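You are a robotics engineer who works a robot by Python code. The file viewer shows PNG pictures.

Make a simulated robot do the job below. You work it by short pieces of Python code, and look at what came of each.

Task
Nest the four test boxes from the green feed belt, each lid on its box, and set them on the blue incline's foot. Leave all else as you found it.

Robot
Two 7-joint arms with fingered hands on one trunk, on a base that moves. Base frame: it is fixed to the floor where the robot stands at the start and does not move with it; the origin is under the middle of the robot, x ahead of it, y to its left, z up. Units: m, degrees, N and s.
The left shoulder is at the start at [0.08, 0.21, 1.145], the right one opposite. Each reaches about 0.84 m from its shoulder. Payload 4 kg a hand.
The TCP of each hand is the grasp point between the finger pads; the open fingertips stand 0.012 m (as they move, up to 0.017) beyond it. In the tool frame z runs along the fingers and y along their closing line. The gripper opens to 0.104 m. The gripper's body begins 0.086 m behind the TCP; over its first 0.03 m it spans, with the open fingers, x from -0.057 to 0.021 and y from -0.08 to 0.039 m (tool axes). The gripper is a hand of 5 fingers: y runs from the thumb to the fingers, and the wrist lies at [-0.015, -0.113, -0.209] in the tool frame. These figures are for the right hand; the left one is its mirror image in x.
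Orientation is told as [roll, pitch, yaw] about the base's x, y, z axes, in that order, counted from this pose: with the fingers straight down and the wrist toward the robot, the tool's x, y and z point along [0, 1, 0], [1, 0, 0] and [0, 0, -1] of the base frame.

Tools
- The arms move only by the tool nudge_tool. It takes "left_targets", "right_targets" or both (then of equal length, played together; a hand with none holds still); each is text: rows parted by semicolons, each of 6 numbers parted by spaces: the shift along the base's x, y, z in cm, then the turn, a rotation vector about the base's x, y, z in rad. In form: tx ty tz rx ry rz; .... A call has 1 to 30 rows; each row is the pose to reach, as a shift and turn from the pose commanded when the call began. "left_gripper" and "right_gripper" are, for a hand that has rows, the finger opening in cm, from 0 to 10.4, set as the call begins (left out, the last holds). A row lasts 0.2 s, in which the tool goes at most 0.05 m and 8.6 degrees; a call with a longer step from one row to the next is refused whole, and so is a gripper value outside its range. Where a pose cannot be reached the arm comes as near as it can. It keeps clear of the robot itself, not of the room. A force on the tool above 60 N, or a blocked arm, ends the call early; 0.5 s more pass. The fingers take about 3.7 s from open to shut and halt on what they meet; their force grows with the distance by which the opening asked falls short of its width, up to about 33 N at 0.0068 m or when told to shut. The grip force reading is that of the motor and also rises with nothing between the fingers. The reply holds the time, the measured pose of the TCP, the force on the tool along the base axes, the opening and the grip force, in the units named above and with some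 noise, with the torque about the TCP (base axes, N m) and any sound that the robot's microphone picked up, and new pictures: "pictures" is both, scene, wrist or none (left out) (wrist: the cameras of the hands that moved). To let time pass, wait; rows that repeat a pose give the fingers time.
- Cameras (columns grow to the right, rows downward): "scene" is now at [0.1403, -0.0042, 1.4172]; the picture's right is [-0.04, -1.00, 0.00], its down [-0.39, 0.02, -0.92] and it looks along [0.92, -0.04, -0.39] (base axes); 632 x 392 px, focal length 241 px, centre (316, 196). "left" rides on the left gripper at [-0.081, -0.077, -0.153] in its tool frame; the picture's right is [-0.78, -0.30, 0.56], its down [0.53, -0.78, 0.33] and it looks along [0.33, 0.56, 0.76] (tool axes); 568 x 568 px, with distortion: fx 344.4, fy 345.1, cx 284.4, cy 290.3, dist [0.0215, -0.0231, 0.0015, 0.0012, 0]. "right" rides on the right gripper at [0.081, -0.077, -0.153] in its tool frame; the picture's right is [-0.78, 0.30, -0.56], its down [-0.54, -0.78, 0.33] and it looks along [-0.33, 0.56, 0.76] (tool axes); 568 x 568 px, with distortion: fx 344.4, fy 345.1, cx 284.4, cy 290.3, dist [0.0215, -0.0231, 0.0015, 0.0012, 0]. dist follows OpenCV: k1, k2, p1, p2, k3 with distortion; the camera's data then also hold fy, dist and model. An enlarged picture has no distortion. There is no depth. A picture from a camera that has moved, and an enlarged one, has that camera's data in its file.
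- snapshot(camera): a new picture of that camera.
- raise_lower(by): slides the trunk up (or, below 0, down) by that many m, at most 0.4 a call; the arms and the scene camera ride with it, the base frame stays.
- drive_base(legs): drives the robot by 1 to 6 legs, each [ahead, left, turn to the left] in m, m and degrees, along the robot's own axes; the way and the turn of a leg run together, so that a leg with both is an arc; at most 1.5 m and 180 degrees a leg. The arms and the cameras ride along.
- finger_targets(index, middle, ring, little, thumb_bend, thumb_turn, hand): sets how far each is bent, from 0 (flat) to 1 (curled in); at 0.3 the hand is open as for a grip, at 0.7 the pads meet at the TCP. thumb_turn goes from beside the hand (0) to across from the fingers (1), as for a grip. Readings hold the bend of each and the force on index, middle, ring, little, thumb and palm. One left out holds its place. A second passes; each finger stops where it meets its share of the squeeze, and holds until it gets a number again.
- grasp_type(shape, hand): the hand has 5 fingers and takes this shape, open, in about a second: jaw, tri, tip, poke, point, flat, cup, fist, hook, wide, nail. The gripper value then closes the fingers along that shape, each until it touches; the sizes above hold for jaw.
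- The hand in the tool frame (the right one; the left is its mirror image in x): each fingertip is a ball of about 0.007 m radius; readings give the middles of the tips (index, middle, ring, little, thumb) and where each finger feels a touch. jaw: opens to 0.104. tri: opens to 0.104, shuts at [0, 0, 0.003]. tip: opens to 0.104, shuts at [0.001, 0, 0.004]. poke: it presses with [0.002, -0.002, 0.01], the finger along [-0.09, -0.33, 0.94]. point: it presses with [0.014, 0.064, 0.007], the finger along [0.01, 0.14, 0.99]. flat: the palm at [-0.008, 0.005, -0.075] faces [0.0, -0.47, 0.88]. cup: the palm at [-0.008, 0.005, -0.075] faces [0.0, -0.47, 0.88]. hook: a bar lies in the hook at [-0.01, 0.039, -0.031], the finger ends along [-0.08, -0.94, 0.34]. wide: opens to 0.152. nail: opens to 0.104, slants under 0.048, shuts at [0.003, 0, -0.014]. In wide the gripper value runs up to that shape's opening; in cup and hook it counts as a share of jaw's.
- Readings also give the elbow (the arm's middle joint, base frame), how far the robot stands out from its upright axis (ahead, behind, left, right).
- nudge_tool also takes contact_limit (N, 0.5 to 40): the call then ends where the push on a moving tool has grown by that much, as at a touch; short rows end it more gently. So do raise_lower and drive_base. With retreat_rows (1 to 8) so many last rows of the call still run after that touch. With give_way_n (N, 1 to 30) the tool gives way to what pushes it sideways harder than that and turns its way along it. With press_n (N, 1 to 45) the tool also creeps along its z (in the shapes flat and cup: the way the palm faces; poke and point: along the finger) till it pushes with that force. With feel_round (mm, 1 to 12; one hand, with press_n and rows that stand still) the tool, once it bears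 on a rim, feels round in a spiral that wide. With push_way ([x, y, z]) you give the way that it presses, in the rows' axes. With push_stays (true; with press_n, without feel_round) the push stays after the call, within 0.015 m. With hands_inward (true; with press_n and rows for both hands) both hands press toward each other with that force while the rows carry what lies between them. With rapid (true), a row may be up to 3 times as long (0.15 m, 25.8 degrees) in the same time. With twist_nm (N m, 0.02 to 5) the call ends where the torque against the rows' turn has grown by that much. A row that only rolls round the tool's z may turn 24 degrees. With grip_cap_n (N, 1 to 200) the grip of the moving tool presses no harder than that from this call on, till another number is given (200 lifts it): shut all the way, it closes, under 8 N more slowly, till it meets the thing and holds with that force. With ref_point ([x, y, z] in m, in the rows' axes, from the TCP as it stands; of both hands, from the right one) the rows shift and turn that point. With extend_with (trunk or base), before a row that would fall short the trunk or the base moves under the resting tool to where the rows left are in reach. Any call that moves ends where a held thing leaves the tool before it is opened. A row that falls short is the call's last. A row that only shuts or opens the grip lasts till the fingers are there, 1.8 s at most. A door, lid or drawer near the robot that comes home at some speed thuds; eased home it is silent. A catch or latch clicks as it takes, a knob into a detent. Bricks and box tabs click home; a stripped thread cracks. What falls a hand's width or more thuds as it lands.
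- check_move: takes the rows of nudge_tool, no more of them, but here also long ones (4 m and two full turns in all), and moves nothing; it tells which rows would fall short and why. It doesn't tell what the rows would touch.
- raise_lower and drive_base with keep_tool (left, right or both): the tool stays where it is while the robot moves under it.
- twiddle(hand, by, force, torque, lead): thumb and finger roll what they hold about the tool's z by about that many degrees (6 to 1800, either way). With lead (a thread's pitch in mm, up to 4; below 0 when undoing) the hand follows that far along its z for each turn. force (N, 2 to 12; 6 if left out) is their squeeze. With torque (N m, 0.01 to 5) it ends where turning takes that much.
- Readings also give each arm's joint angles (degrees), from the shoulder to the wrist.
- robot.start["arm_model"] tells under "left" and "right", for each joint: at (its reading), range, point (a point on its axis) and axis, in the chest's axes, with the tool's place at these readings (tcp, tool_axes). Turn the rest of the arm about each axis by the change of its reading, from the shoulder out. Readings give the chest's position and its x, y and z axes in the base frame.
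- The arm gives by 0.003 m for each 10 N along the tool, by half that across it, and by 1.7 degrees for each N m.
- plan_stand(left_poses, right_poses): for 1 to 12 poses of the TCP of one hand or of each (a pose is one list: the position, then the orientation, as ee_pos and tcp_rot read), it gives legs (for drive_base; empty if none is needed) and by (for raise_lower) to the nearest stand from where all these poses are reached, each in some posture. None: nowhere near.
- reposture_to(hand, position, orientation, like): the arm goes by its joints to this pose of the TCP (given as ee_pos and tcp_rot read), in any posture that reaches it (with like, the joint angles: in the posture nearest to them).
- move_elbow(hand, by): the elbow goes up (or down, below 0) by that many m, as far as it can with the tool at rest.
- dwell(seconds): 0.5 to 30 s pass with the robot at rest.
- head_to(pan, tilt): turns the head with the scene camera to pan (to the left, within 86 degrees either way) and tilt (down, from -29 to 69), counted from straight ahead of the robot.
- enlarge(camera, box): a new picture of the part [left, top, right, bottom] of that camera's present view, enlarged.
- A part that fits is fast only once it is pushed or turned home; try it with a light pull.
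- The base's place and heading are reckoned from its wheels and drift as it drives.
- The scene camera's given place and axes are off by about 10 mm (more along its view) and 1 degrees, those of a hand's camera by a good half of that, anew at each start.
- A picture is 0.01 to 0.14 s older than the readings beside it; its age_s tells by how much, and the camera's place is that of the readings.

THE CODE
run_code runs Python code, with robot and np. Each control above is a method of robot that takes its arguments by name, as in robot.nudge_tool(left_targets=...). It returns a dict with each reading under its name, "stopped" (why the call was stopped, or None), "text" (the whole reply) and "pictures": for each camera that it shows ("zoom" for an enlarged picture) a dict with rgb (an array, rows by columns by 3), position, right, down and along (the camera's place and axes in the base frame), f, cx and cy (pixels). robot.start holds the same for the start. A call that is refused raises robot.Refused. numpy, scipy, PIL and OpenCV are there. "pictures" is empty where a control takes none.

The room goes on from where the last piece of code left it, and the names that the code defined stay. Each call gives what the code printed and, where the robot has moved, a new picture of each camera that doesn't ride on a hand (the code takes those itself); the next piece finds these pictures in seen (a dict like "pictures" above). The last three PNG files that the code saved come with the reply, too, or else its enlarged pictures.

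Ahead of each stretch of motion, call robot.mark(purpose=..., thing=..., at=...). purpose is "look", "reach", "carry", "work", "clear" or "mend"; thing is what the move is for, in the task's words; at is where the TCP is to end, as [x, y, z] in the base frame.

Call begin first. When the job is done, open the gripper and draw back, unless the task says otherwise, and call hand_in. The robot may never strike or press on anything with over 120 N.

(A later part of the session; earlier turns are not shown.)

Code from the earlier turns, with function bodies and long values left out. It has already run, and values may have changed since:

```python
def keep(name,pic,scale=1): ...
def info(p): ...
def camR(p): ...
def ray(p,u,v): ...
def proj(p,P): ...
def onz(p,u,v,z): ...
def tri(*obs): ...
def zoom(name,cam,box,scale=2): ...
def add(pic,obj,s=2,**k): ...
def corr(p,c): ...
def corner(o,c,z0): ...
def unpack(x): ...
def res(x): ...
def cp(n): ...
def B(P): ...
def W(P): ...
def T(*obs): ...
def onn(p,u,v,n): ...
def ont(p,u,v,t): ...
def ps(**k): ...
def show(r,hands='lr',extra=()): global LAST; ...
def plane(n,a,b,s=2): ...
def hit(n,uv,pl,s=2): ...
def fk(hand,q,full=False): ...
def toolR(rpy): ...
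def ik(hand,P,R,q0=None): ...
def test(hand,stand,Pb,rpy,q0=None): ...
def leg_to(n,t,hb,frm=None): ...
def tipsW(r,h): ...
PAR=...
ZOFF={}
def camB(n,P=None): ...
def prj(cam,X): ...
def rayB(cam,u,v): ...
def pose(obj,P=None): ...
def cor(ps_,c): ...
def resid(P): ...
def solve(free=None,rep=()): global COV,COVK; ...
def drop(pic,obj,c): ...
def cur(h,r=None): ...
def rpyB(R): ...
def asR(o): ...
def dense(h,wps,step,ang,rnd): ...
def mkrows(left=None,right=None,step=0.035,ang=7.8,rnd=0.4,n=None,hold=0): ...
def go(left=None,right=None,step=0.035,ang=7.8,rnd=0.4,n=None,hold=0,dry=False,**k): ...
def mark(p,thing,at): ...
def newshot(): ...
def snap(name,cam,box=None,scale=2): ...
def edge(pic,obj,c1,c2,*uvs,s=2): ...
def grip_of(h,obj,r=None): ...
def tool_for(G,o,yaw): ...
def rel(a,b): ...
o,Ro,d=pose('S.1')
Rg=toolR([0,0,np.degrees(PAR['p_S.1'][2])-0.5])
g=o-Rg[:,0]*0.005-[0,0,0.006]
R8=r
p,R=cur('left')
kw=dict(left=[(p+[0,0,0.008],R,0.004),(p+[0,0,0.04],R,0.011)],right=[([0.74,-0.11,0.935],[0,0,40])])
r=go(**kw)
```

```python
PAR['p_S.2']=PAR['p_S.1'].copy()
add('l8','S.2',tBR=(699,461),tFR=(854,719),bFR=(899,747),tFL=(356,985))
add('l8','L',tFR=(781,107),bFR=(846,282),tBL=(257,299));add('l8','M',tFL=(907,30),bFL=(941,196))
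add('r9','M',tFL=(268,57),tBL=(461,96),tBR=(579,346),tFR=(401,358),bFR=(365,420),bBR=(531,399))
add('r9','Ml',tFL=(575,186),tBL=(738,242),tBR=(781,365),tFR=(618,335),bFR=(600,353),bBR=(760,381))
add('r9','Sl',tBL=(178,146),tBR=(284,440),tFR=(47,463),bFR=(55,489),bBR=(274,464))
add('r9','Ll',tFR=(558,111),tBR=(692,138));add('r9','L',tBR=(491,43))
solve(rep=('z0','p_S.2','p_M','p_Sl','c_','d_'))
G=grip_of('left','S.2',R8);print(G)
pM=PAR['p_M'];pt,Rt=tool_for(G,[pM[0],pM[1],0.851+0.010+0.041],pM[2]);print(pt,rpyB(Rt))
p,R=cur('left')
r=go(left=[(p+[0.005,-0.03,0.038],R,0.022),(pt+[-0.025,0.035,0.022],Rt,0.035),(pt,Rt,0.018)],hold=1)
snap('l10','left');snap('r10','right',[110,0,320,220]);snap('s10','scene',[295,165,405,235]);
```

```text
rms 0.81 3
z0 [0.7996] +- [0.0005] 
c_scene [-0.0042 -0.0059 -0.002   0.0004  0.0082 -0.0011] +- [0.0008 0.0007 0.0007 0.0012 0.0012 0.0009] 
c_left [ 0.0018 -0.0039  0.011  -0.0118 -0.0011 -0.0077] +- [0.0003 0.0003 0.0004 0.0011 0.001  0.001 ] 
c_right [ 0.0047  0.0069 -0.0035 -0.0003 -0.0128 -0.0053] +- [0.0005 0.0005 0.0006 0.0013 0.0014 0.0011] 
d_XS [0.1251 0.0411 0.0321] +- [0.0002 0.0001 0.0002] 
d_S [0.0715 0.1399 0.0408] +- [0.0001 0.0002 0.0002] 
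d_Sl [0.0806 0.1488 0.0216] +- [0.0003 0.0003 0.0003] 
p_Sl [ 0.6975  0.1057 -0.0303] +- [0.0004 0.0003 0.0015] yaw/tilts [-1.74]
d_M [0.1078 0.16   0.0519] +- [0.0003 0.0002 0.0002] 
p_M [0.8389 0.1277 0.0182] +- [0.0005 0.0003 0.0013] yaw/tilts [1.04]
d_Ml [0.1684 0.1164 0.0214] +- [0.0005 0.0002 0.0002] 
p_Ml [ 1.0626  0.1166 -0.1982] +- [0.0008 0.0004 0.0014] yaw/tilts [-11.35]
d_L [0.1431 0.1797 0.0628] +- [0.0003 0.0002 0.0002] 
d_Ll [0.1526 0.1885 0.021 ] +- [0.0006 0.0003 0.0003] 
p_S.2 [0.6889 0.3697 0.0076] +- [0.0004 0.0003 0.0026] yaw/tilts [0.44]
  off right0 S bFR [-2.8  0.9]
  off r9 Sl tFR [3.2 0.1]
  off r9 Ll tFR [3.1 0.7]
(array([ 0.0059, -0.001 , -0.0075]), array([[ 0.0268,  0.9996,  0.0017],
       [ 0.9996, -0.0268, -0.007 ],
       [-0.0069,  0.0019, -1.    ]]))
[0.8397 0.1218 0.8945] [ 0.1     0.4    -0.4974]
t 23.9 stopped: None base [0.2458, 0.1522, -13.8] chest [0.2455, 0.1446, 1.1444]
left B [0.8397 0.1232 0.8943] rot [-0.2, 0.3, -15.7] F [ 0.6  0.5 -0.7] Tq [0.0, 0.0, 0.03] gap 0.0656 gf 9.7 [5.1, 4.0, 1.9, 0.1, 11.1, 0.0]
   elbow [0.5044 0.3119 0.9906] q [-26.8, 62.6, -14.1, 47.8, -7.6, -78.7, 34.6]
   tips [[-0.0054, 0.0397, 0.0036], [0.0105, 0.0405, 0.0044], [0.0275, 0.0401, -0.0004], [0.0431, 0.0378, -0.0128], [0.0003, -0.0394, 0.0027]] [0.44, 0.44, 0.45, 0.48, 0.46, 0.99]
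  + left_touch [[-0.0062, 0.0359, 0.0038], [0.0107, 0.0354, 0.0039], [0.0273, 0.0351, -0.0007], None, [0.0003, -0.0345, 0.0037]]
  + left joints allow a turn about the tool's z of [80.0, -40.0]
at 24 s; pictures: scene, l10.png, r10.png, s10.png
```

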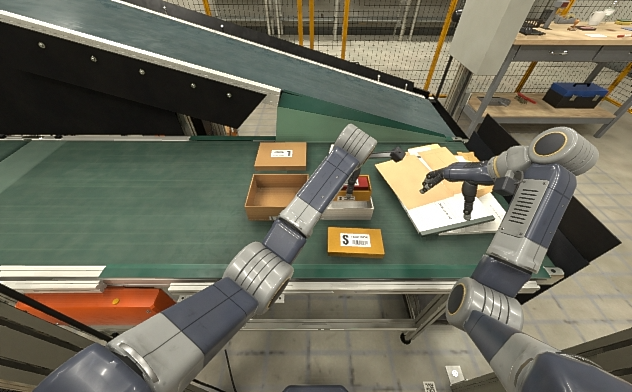

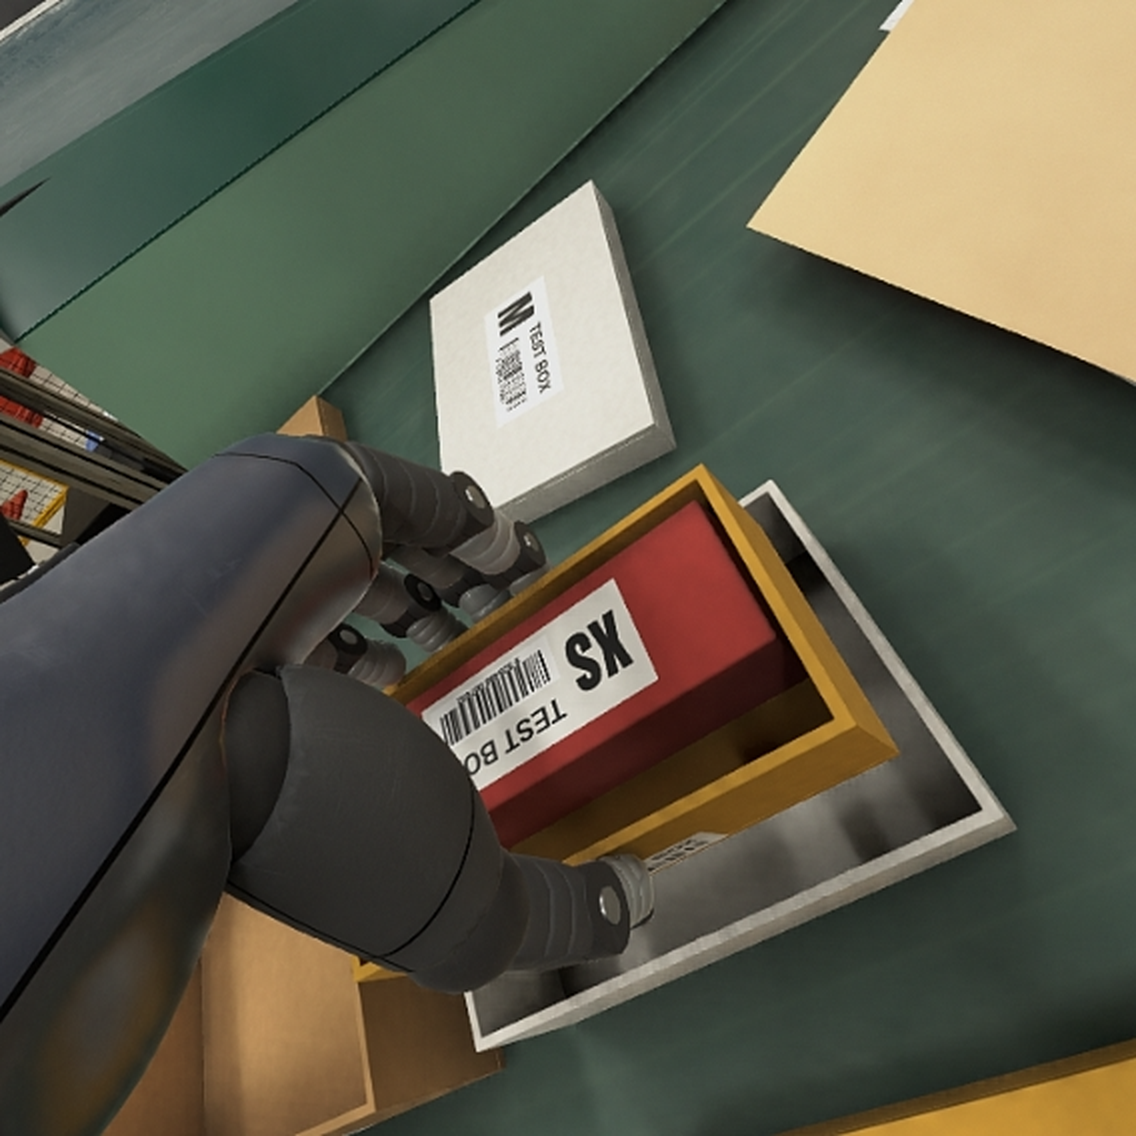

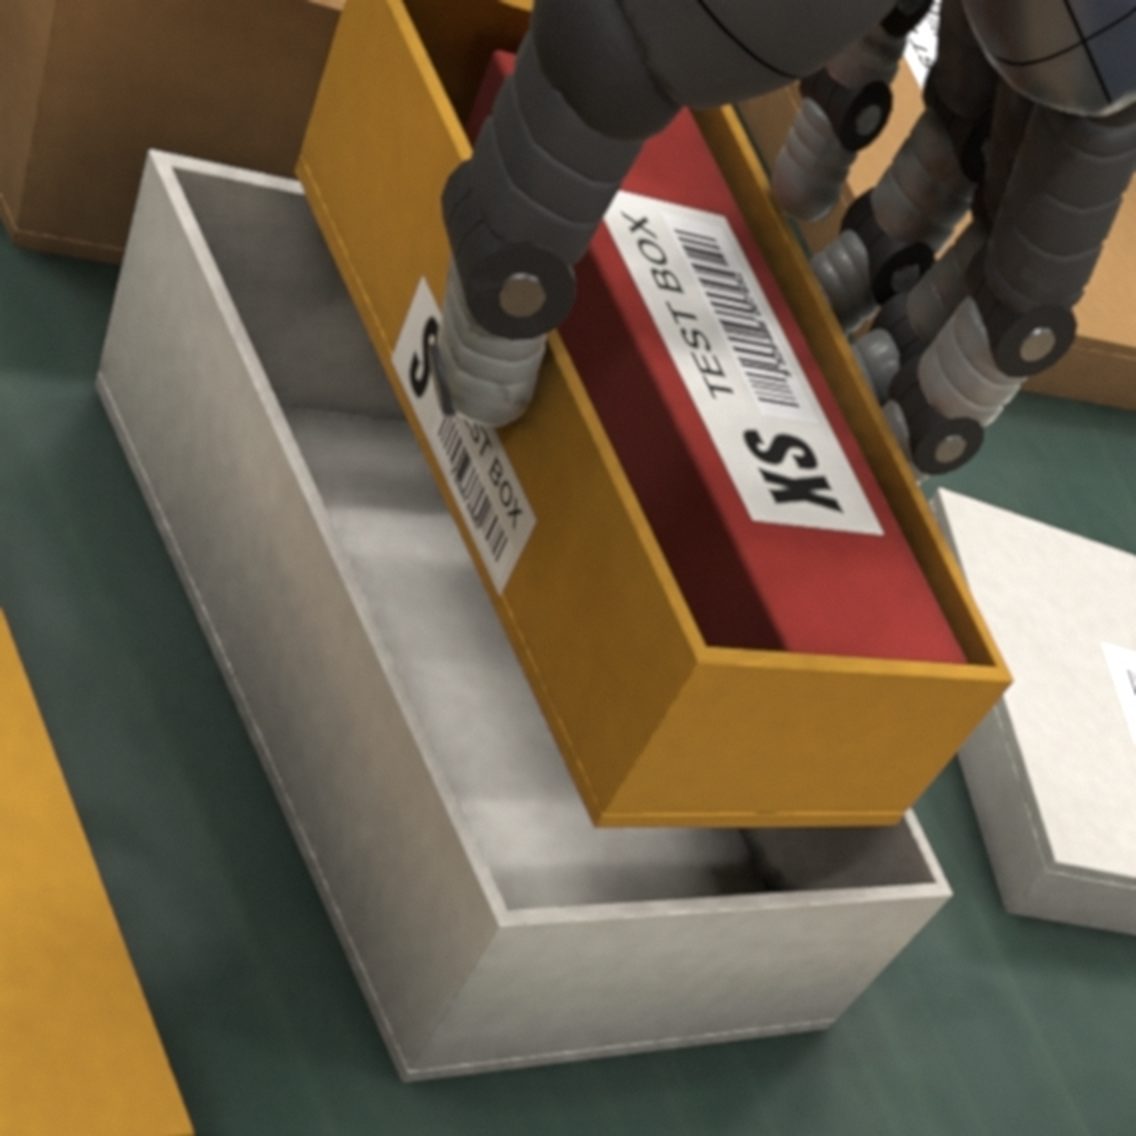

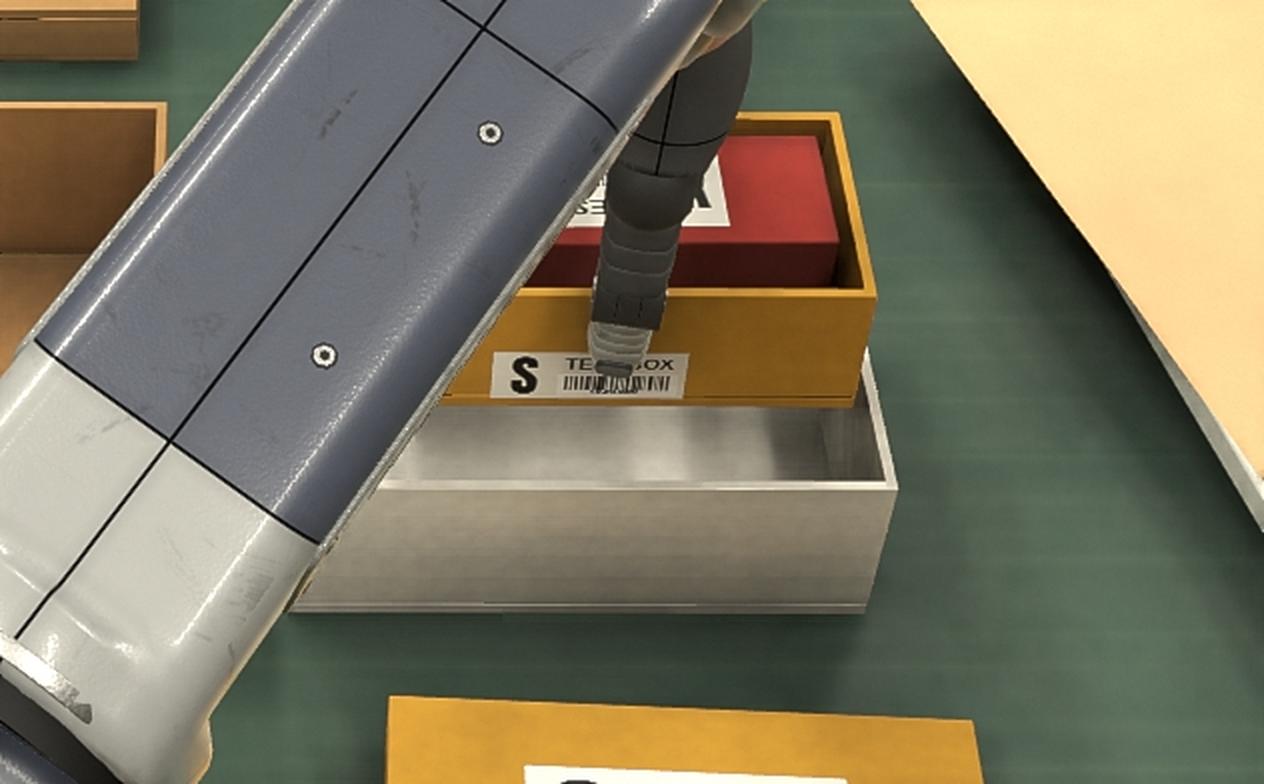

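```python
R10=r
PAR['p_S.3']=np.array([pM[0],pM[1],pM[2],0.902,0,0])
add('l10','S.3',tBR=(701,462),tFR=(855,725),bFR=(900,754),tFL=(357,982))
add('l10','M',tBR=(772,479),tFR=(1003,815),bFR=(1018,828),tFL=(477,1052))
add('l10','Ml',tBR=(591,180),tBL=(430,301),tFR=(656,422),bFR=(678,447))
add('r10','S.3',tFR=(697,663),tBR=(1012,682),bFR=(596,827),bBR=(897,825),bFL=(297,174))
add('r10','M',tFL=(150,149),tFR=(499,926),tBR=(952,894),bFR=(406,1082),bBR=(828,1030),bFL=(97,386))
add('s10','S.3',tBR=(839,112),tFR=(877,297),bFR=(854,407))
add('s10','M',tFR=(898,489),bFR=(864,614));add('s10','Sl',tBL=(389,696),tBR=(973,720));add('s10','L',tBR=(167,102))
solve(rep=('z0','p_S.3','p_M'));rel('S.3','M');print(grip_of('left','S.3'))
```

```text
rms 0.82 4
z0 [0.8001] +- [0.0005] 
p_M [0.8386 0.1281 0.0181] +- [0.0004 0.0003 0.001 ] yaw/tilts [1.04]
p_Ml [ 1.0623  0.117  -0.1976] +- [0.0007 0.0004 0.0013] yaw/tilts [-11.32]
p_S.3 [ 0.8407  0.1291  0.0015  0.9019 -0.0159  0.007 ] +- [0.0004 0.0003 0.0017 0.0005 0.0021 0.0029] yaw/tilts [ 0.09 -0.91  0.4 ]
  off r9 Sl tFR [ 3.4 -0.1]
  off r9 Ll tFR [3.  0.8]
  off r10 S.3 tBR [3.3 0.5]
tFL [-32.4  71.3  49.1]
tFR [-34.7 -68.3  51.3]
tBR [ 36.6 -69.5  50.8]
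tBL [38.9 70.1 48.6]
bFL [-32.7  70.7   8.6]
bFR [-35.  -68.9  10.8]
bBR [ 36.3 -70.1  10.3]
bBL [38.6 69.5  8.1]
half [53.8 79.9 25.9]
(array([ 0.0058,  0.0009, -0.0077]), array([[ 0.0119,  0.9999,  0.0125],
       [ 0.9999, -0.0119,  0.0016],
       [ 0.0018,  0.0125, -0.9999]]))
at 24 s; pictures: none, as the robot has not moved
```

```python
G=grip_of('left','S.3');pM=PAR['p_M']
pt,Rt=tool_for(G,[pM[0],pM[1],0.869],pM[2]);print(pt,rpyB(Rt))
r=go(left=[(pt+[0,0,0.022],Rt,0.008),(pt,Rt,0.008)],rnd=0.2,hold=1)
snap('l11','left');snap('r11','right',[110,0,320,220]);
```

```text
[0.8378 0.1224 0.8613] [ 0.7147 -0.0925  0.3552]
t 25.5 stopped: None base [0.2458, 0.1523, -13.8] chest [0.2454, 0.1446, 1.1444]
left B [0.8392 0.1238 0.861 ] rot [0.8, 0.0, -14.8] F [ 0.6 -0.6 -0.9] Tq [0.02, 0.01, 0.01] gap 0.0665 gf 12.8 [5.8, 3.7, 2.1, 0.1, 11.7, 0.0]
   elbow [0.4974 0.3127 0.9772] q [-27.2, 59.9, -15.0, 46.1, -9.4, -75.2, 37.2]
   tips [[-0.0054, 0.0397, 0.0036], [0.0105, 0.0405, 0.0044], [0.0281, 0.0401, -0.0005], [0.0431, 0.0378, -0.0128], [-0.0013, -0.0403, 0.0027]] [0.44, 0.44, 0.45, 0.48, 0.45, 0.99]
  + left_touch [[-0.0062, 0.0352, 0.0032], [0.0109, 0.0348, 0.0039], [0.0273, 0.0343, -0.0003], None, [-0.0009, -0.0348, 0.003]]
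  + left joints allow a turn about the tool's z of [80.0, -40.0]
at 26 s; pictures: scene, l11.png, r11.png
```

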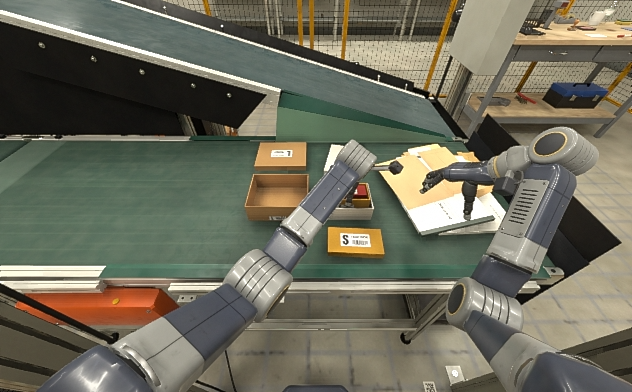

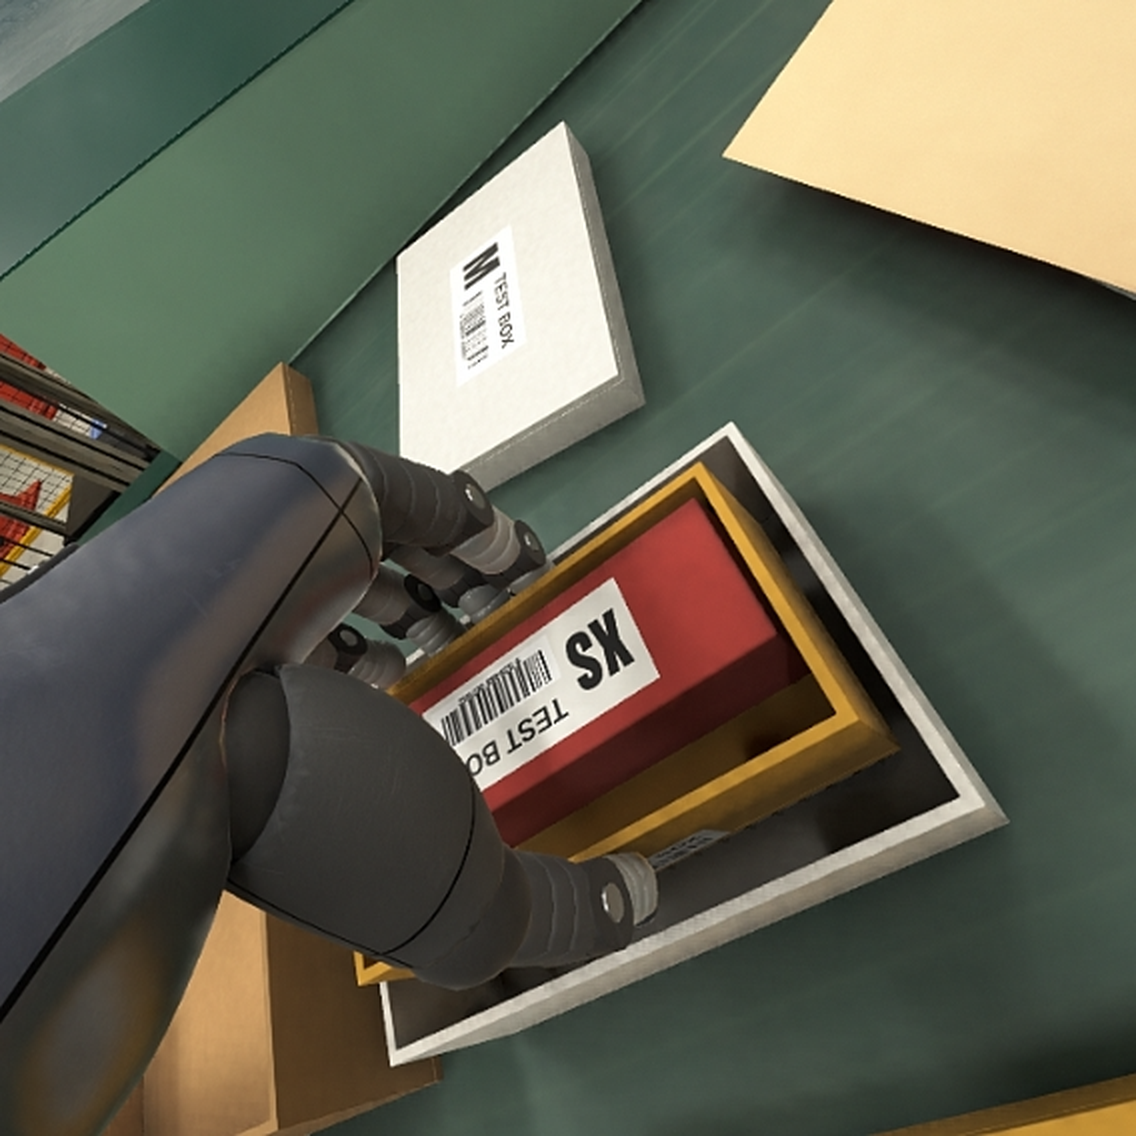

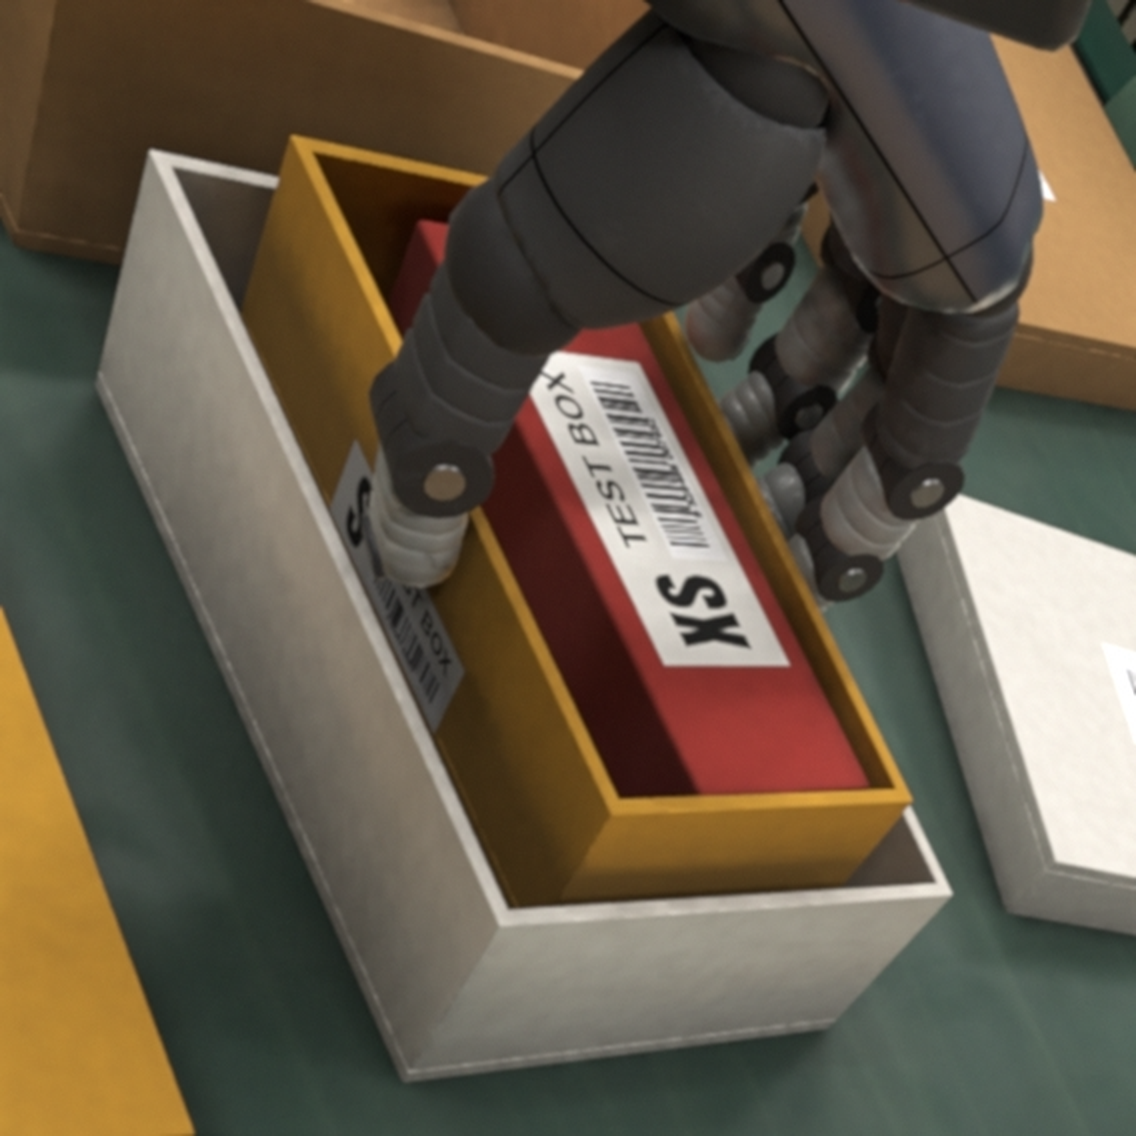

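```python
p,R=cur('left');mark('clear','S test box',p)
r=robot.nudge_tool(left_targets='0 0 0 0 0 0',left_gripper=7.4);show(r,'l')
snap('l12','left');snap('r12','right',[110,0,320,220]);
```

```text
t 26.6 stopped: None base [0.2458, 0.1523, -13.8] chest [0.2453, 0.1447, 1.1444]
left B [0.8393 0.1229 0.8622] rot [0.8, 0.1, -14.9] F [ 0.1  0.2 -0.6] Tq [-0.02, 0.05, -0.03] gap 0.0749 gf 0.1 [0.0, 0.0, 0.0, 0.1, 0.0, 0.0]
   elbow [0.4998 0.3117 0.9803] q [-27.2, 59.9, -15.0, 46.1, -9.5, -75.2, 37.2]
   tips [[-0.0062, 0.0445, 0.0039], [0.0113, 0.0438, 0.0038], [0.0279, 0.0451, 0.0008], [0.0413, 0.0446, -0.0129], [-0.0001, -0.0439, 0.003]] [0.42, 0.42, 0.42, 0.44, 0.41, 0.99]
  + left_mean force [0.29, 0.06, -0.46]
  + right_mean force [-0.03, 0.05, -0.17]
  + left joints allow a turn about the tool's z of [80.0, -40.0]
at 27 s; pictures: scene, l12.png, r12.png
```

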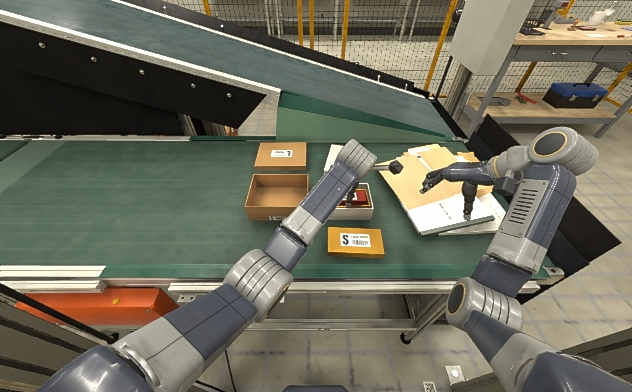

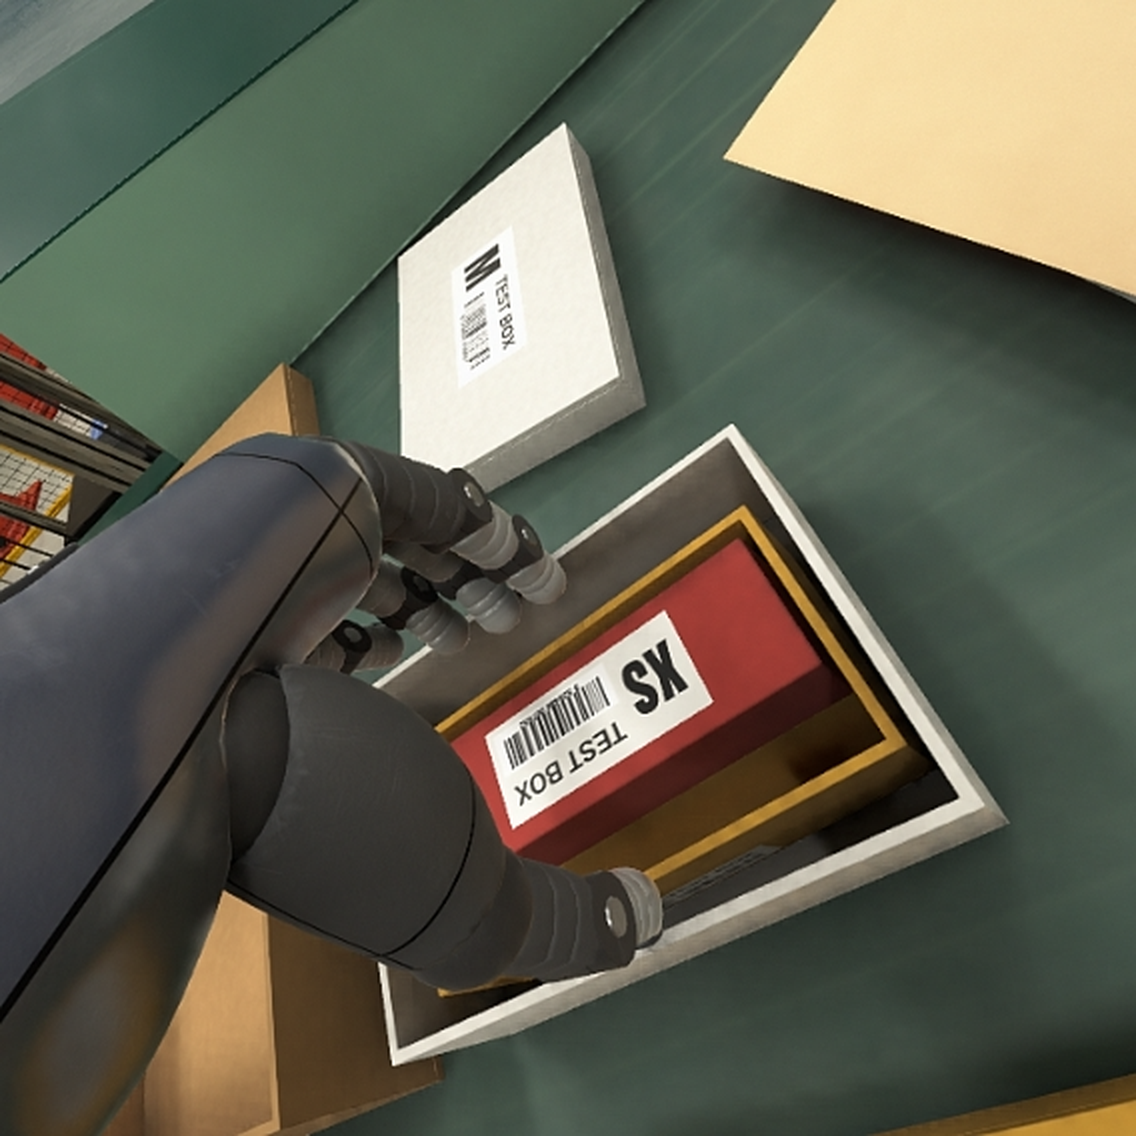

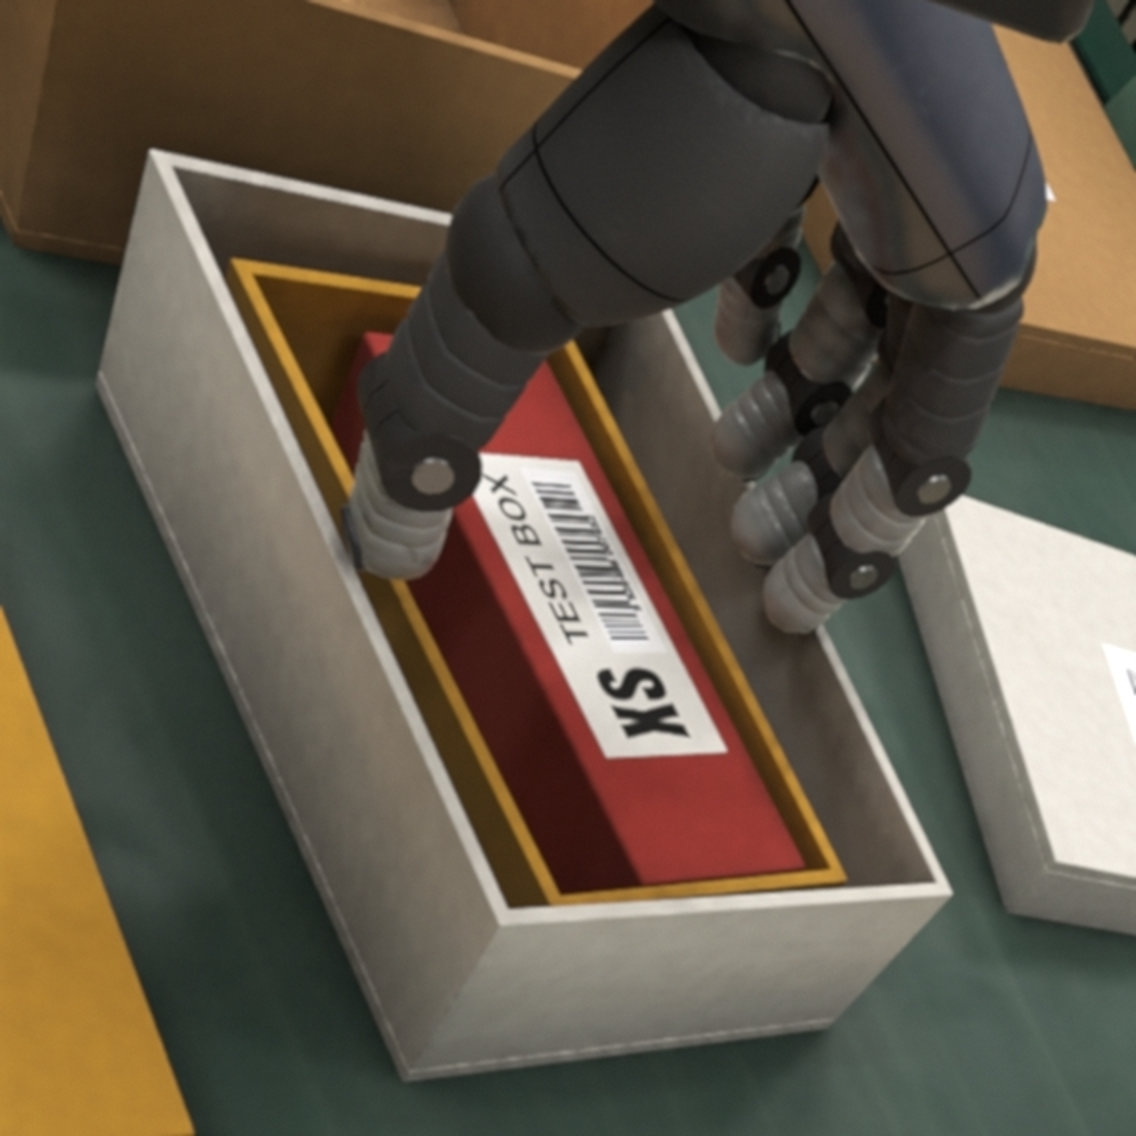

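```python
ZOFF['S.4']=0.003;PAR['p_S.4']=PAR['p_M'].copy()
add('l12','S.4',tBR=(745,505),tFR=(906,744),tFL=(441,997))
edge('l12','S.4','tBR','tBL',(435,725))
add('l12','M',tBR=(733,423),tFR=(984,806),bFR=(1010,824),tFL=(393,1066))
add('l12','Ml',tBR=(565,123),tBL=(398,258),tFR=(619,376),bFR=(647,405))
add('r12','S.4',tFL=(232,258),tFR=(551,904),tBR=(847,881))
add('r12','M',tFL=(150,149),tFR=(499,926),tBR=(952,894),bFR=(406,1082),bBR=(828,1030))
solve(rep=('z0','p_S.4','p_M','p_Sl'));rel('S.4','M')
o,Ro,d=pose('Sl');Rg=toolR([-6,0,np.degrees(PAR['p_Sl'][2])-0.7]);g=o-Ro[:,1]*0.005-[0,0,0.0015];print(g)
p,R=cur('left');mark('reach','S lid',g)
r=go(left=[(p+[-0.003,0,0.028],R,0.02),(p+[-0.09,-0.015,0.028],Rg),(g+[0,0,0.045],Rg,0.03),(g,Rg,0.013)],left_gripper=9.6,hold=1)
snap('l13','left');snap('s13','scene',[305,205,410,270]);
```

```text
rms 0.85 4
z0 [0.8002] +- [0.0005] 
p_Sl [ 0.6973  0.1061 -0.0301] +- [0.0003 0.0003 0.0014] yaw/tilts [-1.72]
p_M [0.8386 0.1282 0.0181] +- [0.0004 0.0002 0.0009] yaw/tilts [1.04]
p_Ml [ 1.062   0.1171 -0.1976] +- [0.0006 0.0004 0.0013] yaw/tilts [-11.32]
p_S.4 [0.8352 0.1267 0.0539] +- [0.0004 0.0003 0.0018] yaw/tilts [3.09]
  off r9 Sl tFR [ 3.3 -0.2]
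  off r9 Ll tFR [3.  0.8]
  off r10 S.3 tBR [3.8 0.4]
  off r12 S.4 tFR [0.5 4.5]
tFL [-41.5  67.2  -8.1]
tFR [-36.6 -72.4  -8.1]
tBR [ 34.7 -69.9  -8.1]
tBL [29.7 69.7 -8.1]
bFL [-41.5  67.2 -48.7]
bFR [-36.6 -72.4 -48.7]
bBR [ 34.7 -69.9 -48.7]
bBL [ 29.7  69.7 -48.7]
half [53.7 79.9 25.9]
[0.6972 0.1011 0.8202]
t 29.2 stopped: None base [0.2458, 0.1523, -13.8] chest [0.2443, 0.1456, 1.1448]
left B [0.6972 0.103  0.822 ] rot [-6.0, 0.1, -17.5] F [ 0.8 -0.8  0.6] Tq [0.01, 0.01, 0.0] gap 0.0959 gf 0.1 [0.0, 0.0, 0.0, 0.0, 0.0, 0.0]
   elbow [0.4087 0.344  0.8874] q [-31.2, 34.8, -16.6, 81.1, -11.8, -83.8, 44.0]
   tips [[-0.0058, 0.0544, 0.0035], [0.0115, 0.0543, 0.004], [0.0279, 0.0556, 0.0005], [0.0427, 0.0541, -0.0177], [0.0006, -0.0554, 0.0021]] [0.33, 0.33, 0.33, 0.34, 0.33, 0.98]
  + left joints allow a turn about the tool's z of [140.0, -100.0]
at 29 s; pictures: scene, l13.png, s13.png
```

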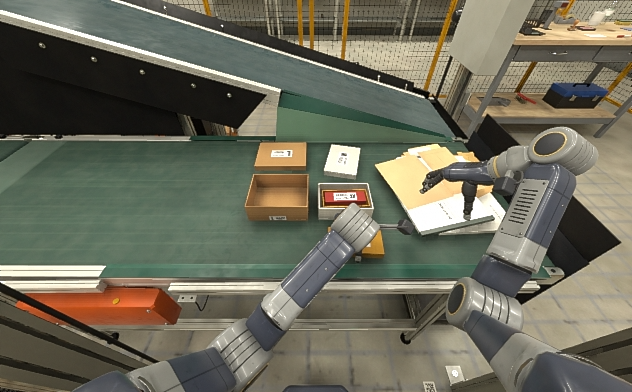

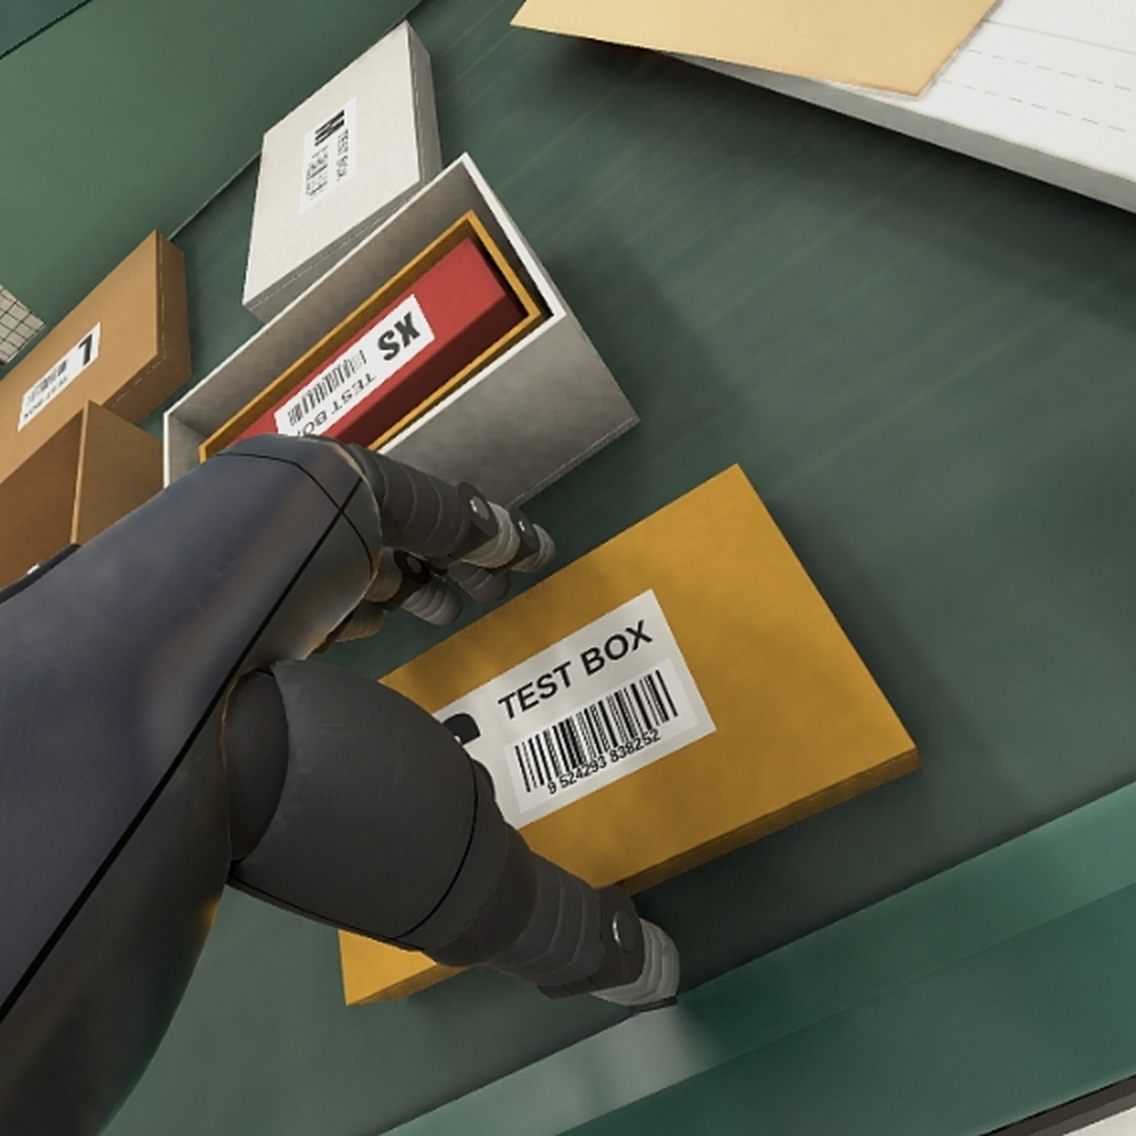

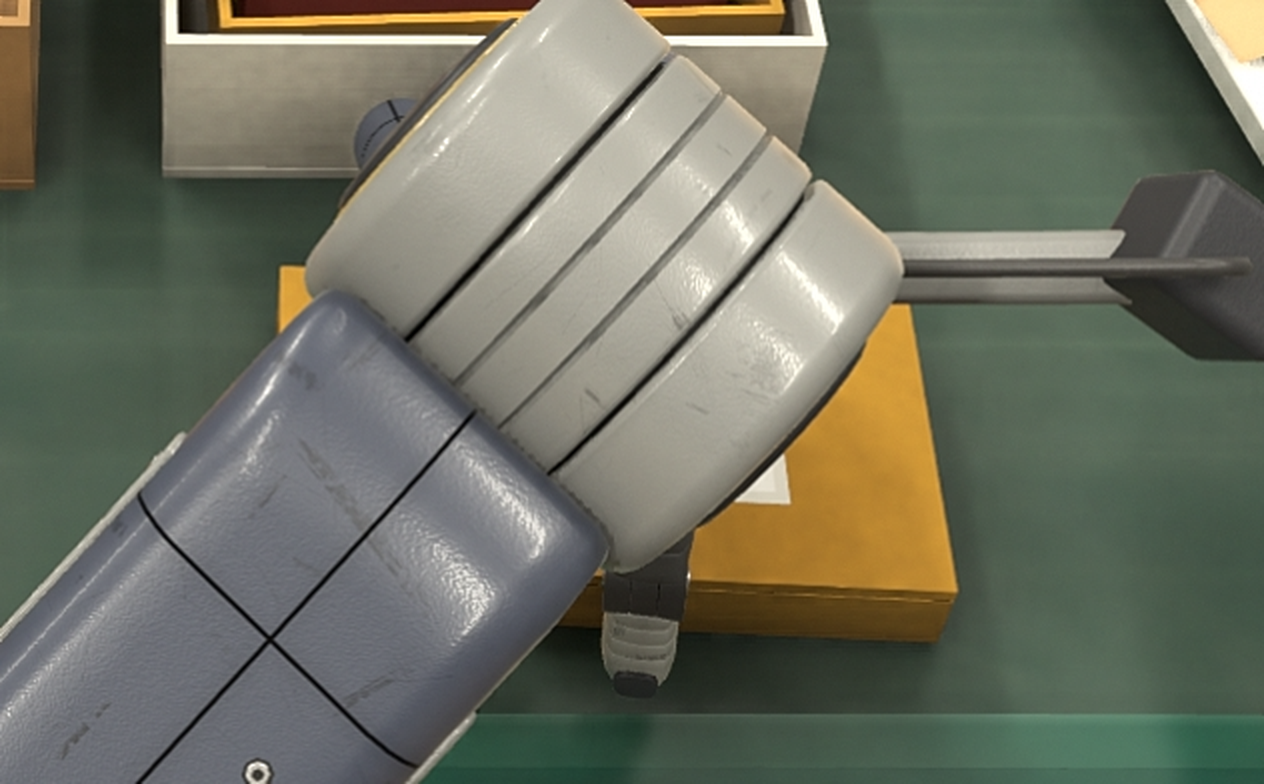

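```python
drop('r12','S.4','tFR')
add('l13','Sl',tBR=(737,463),tFR=(917,748),bFR=(921,768),tFL=(346,1006));edge('l13','Sl','tBR','tBL',(378,680))
add('l13','M',tBR=(465,151),tFR=(566,313),bFR=(640,421),tBL=(163,414))
add('l13','S.4',tBR=(471,210),tBL=(198,446))
add('l13','Ml',tBR=(406,21),tFL=(243,304))
add('s13','Sl',tFR=(958,593),bFR=(936,643),tBL=(280,266));add('s13','M',tFL=(163,43),tFR=(827,46),bFL=(164,177))
snap('s13b','scene',[308,178,383,224]);
```

```text
at 29 s; pictures: s13b.png
```

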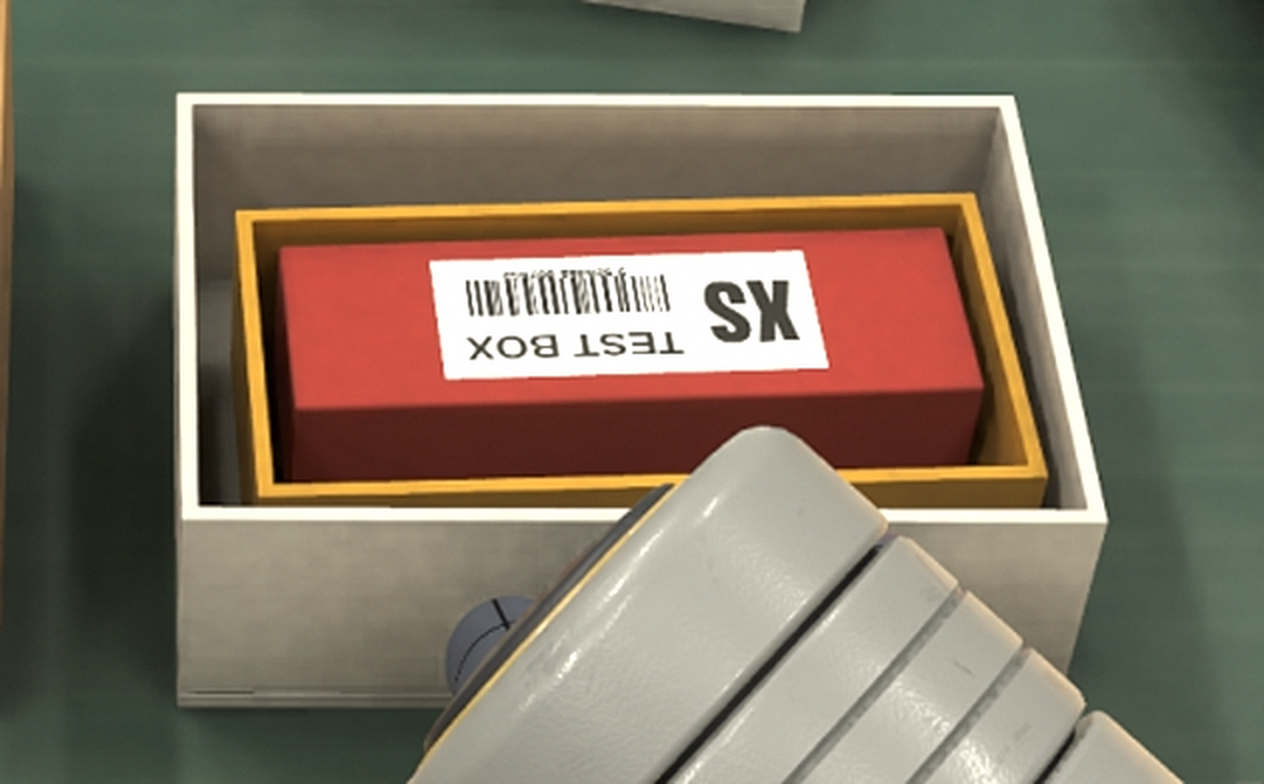

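```python
add('s13b','M',tBL=(177,93),tBR=(1014,96),tFR=(1107,523),tFL=(183,519),bFL=(179,708))
add('s13b','S.4',tBL=(236,211),tBR=(974,193),tFR=(1048,476),tFL=(259,498))
solve(rep=('z0','p_S.4','p_M','p_Sl','d_S'));rel('S.4','M');print(grip_of('left','Sl'))
p,R=cur('left')
r=go(left=[(p+[0,-0.0005,-0.002],R)],hold=3,left_gripper=7.3,grip_cap_n=10)
snap('l14','left');
```

```text
rms 0.83 3
z0 [0.8001] +- [0.0005] 
d_S [0.0713 0.1397 0.0408] +- [0.0001 0.0001 0.0001] 
d_Sl [0.0804 0.1485 0.0216] +- [0.0002 0.0002 0.0002] 
p_Sl [ 0.6972  0.1062 -0.0314] +- [0.0003 0.0002 0.0011] yaw/tilts [-1.8]
p_M [0.8385 0.1281 0.0177] +- [0.0004 0.0002 0.0009] yaw/tilts [1.02]
p_Ml [ 1.0618  0.117  -0.198 ] +- [0.0006 0.0003 0.0012] yaw/tilts [-11.34]
p_S.4 [0.835  0.1259 0.0569] +- [0.0004 0.0002 0.0015] yaw/tilts [3.26]
  off r9 Sl tFR [ 3.2 -0.3]
  off r9 Ll tFR [3.  0.7]
  off r10 S.3 tBR [3.9 0.1]
  off s13 M tFL [2.9 0.2]
tFL [-41.9  66.3  -7.9]
tFR [-36.4 -73.3  -7.9]
tBR [ 34.9 -70.5  -7.9]
tBL [29.4 69.1 -7.9]
bFL [-41.9  66.3 -48.7]
bFR [-36.4 -73.3 -48.7]
bBR [ 34.9 -70.5 -48.7]
bBL [ 29.4  69.1 -48.7]
half [53.8 79.9 25.9]
(array([ 0.0032, -0.0002,  0.    ]), array([[ 0.0102,  0.9945, -0.1045],
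       [ 0.9999, -0.0105, -0.0017],
       [-0.0028, -0.1045, -0.9945]]))
t 30.5 stopped: None base [0.2458, 0.1522, -13.8] chest [0.2443, 0.1456, 1.1448]
left B [0.6972 0.1006 0.8188] rot [-6.0, 0.1, -17.5] F [0.6 0.3 0.6] Tq [0.03, 0.05, -0.05] gap 0.0767 gf 10.1 [4.5, 3.4, 1.6, 0.5, 9.8, 0.0]
   elbow [0.4078 0.3439 0.8868] q [-31.4, 34.7, -16.6, 80.6, -11.9, -83.3, 44.3]
   tips [[-0.0054, 0.0459, 0.0046], [0.0112, 0.0457, 0.004], [0.028, 0.0451, 0.0001], [0.0418, 0.0431, -0.0121], [-0.0006, -0.0453, 0.0033]] [0.4, 0.4, 0.41, 0.44, 0.41, 0.99]
  + left_mean force [0.01, -0.18, -0.14]
  + left_touch [[-0.0062, 0.0416, 0.0043], [0.0113, 0.041, 0.0043], [0.0279, 0.0394, -0.0001], [0.043, 0.0395, -0.0078], [-0.0009, -0.0402, 0.0035]]
  + right_mean force [0.08, 0.15, 0.07]
  + left joints allow a turn about the tool's z of [140.0, -100.0]
at 30 s; pictures: scene, l14.png
```

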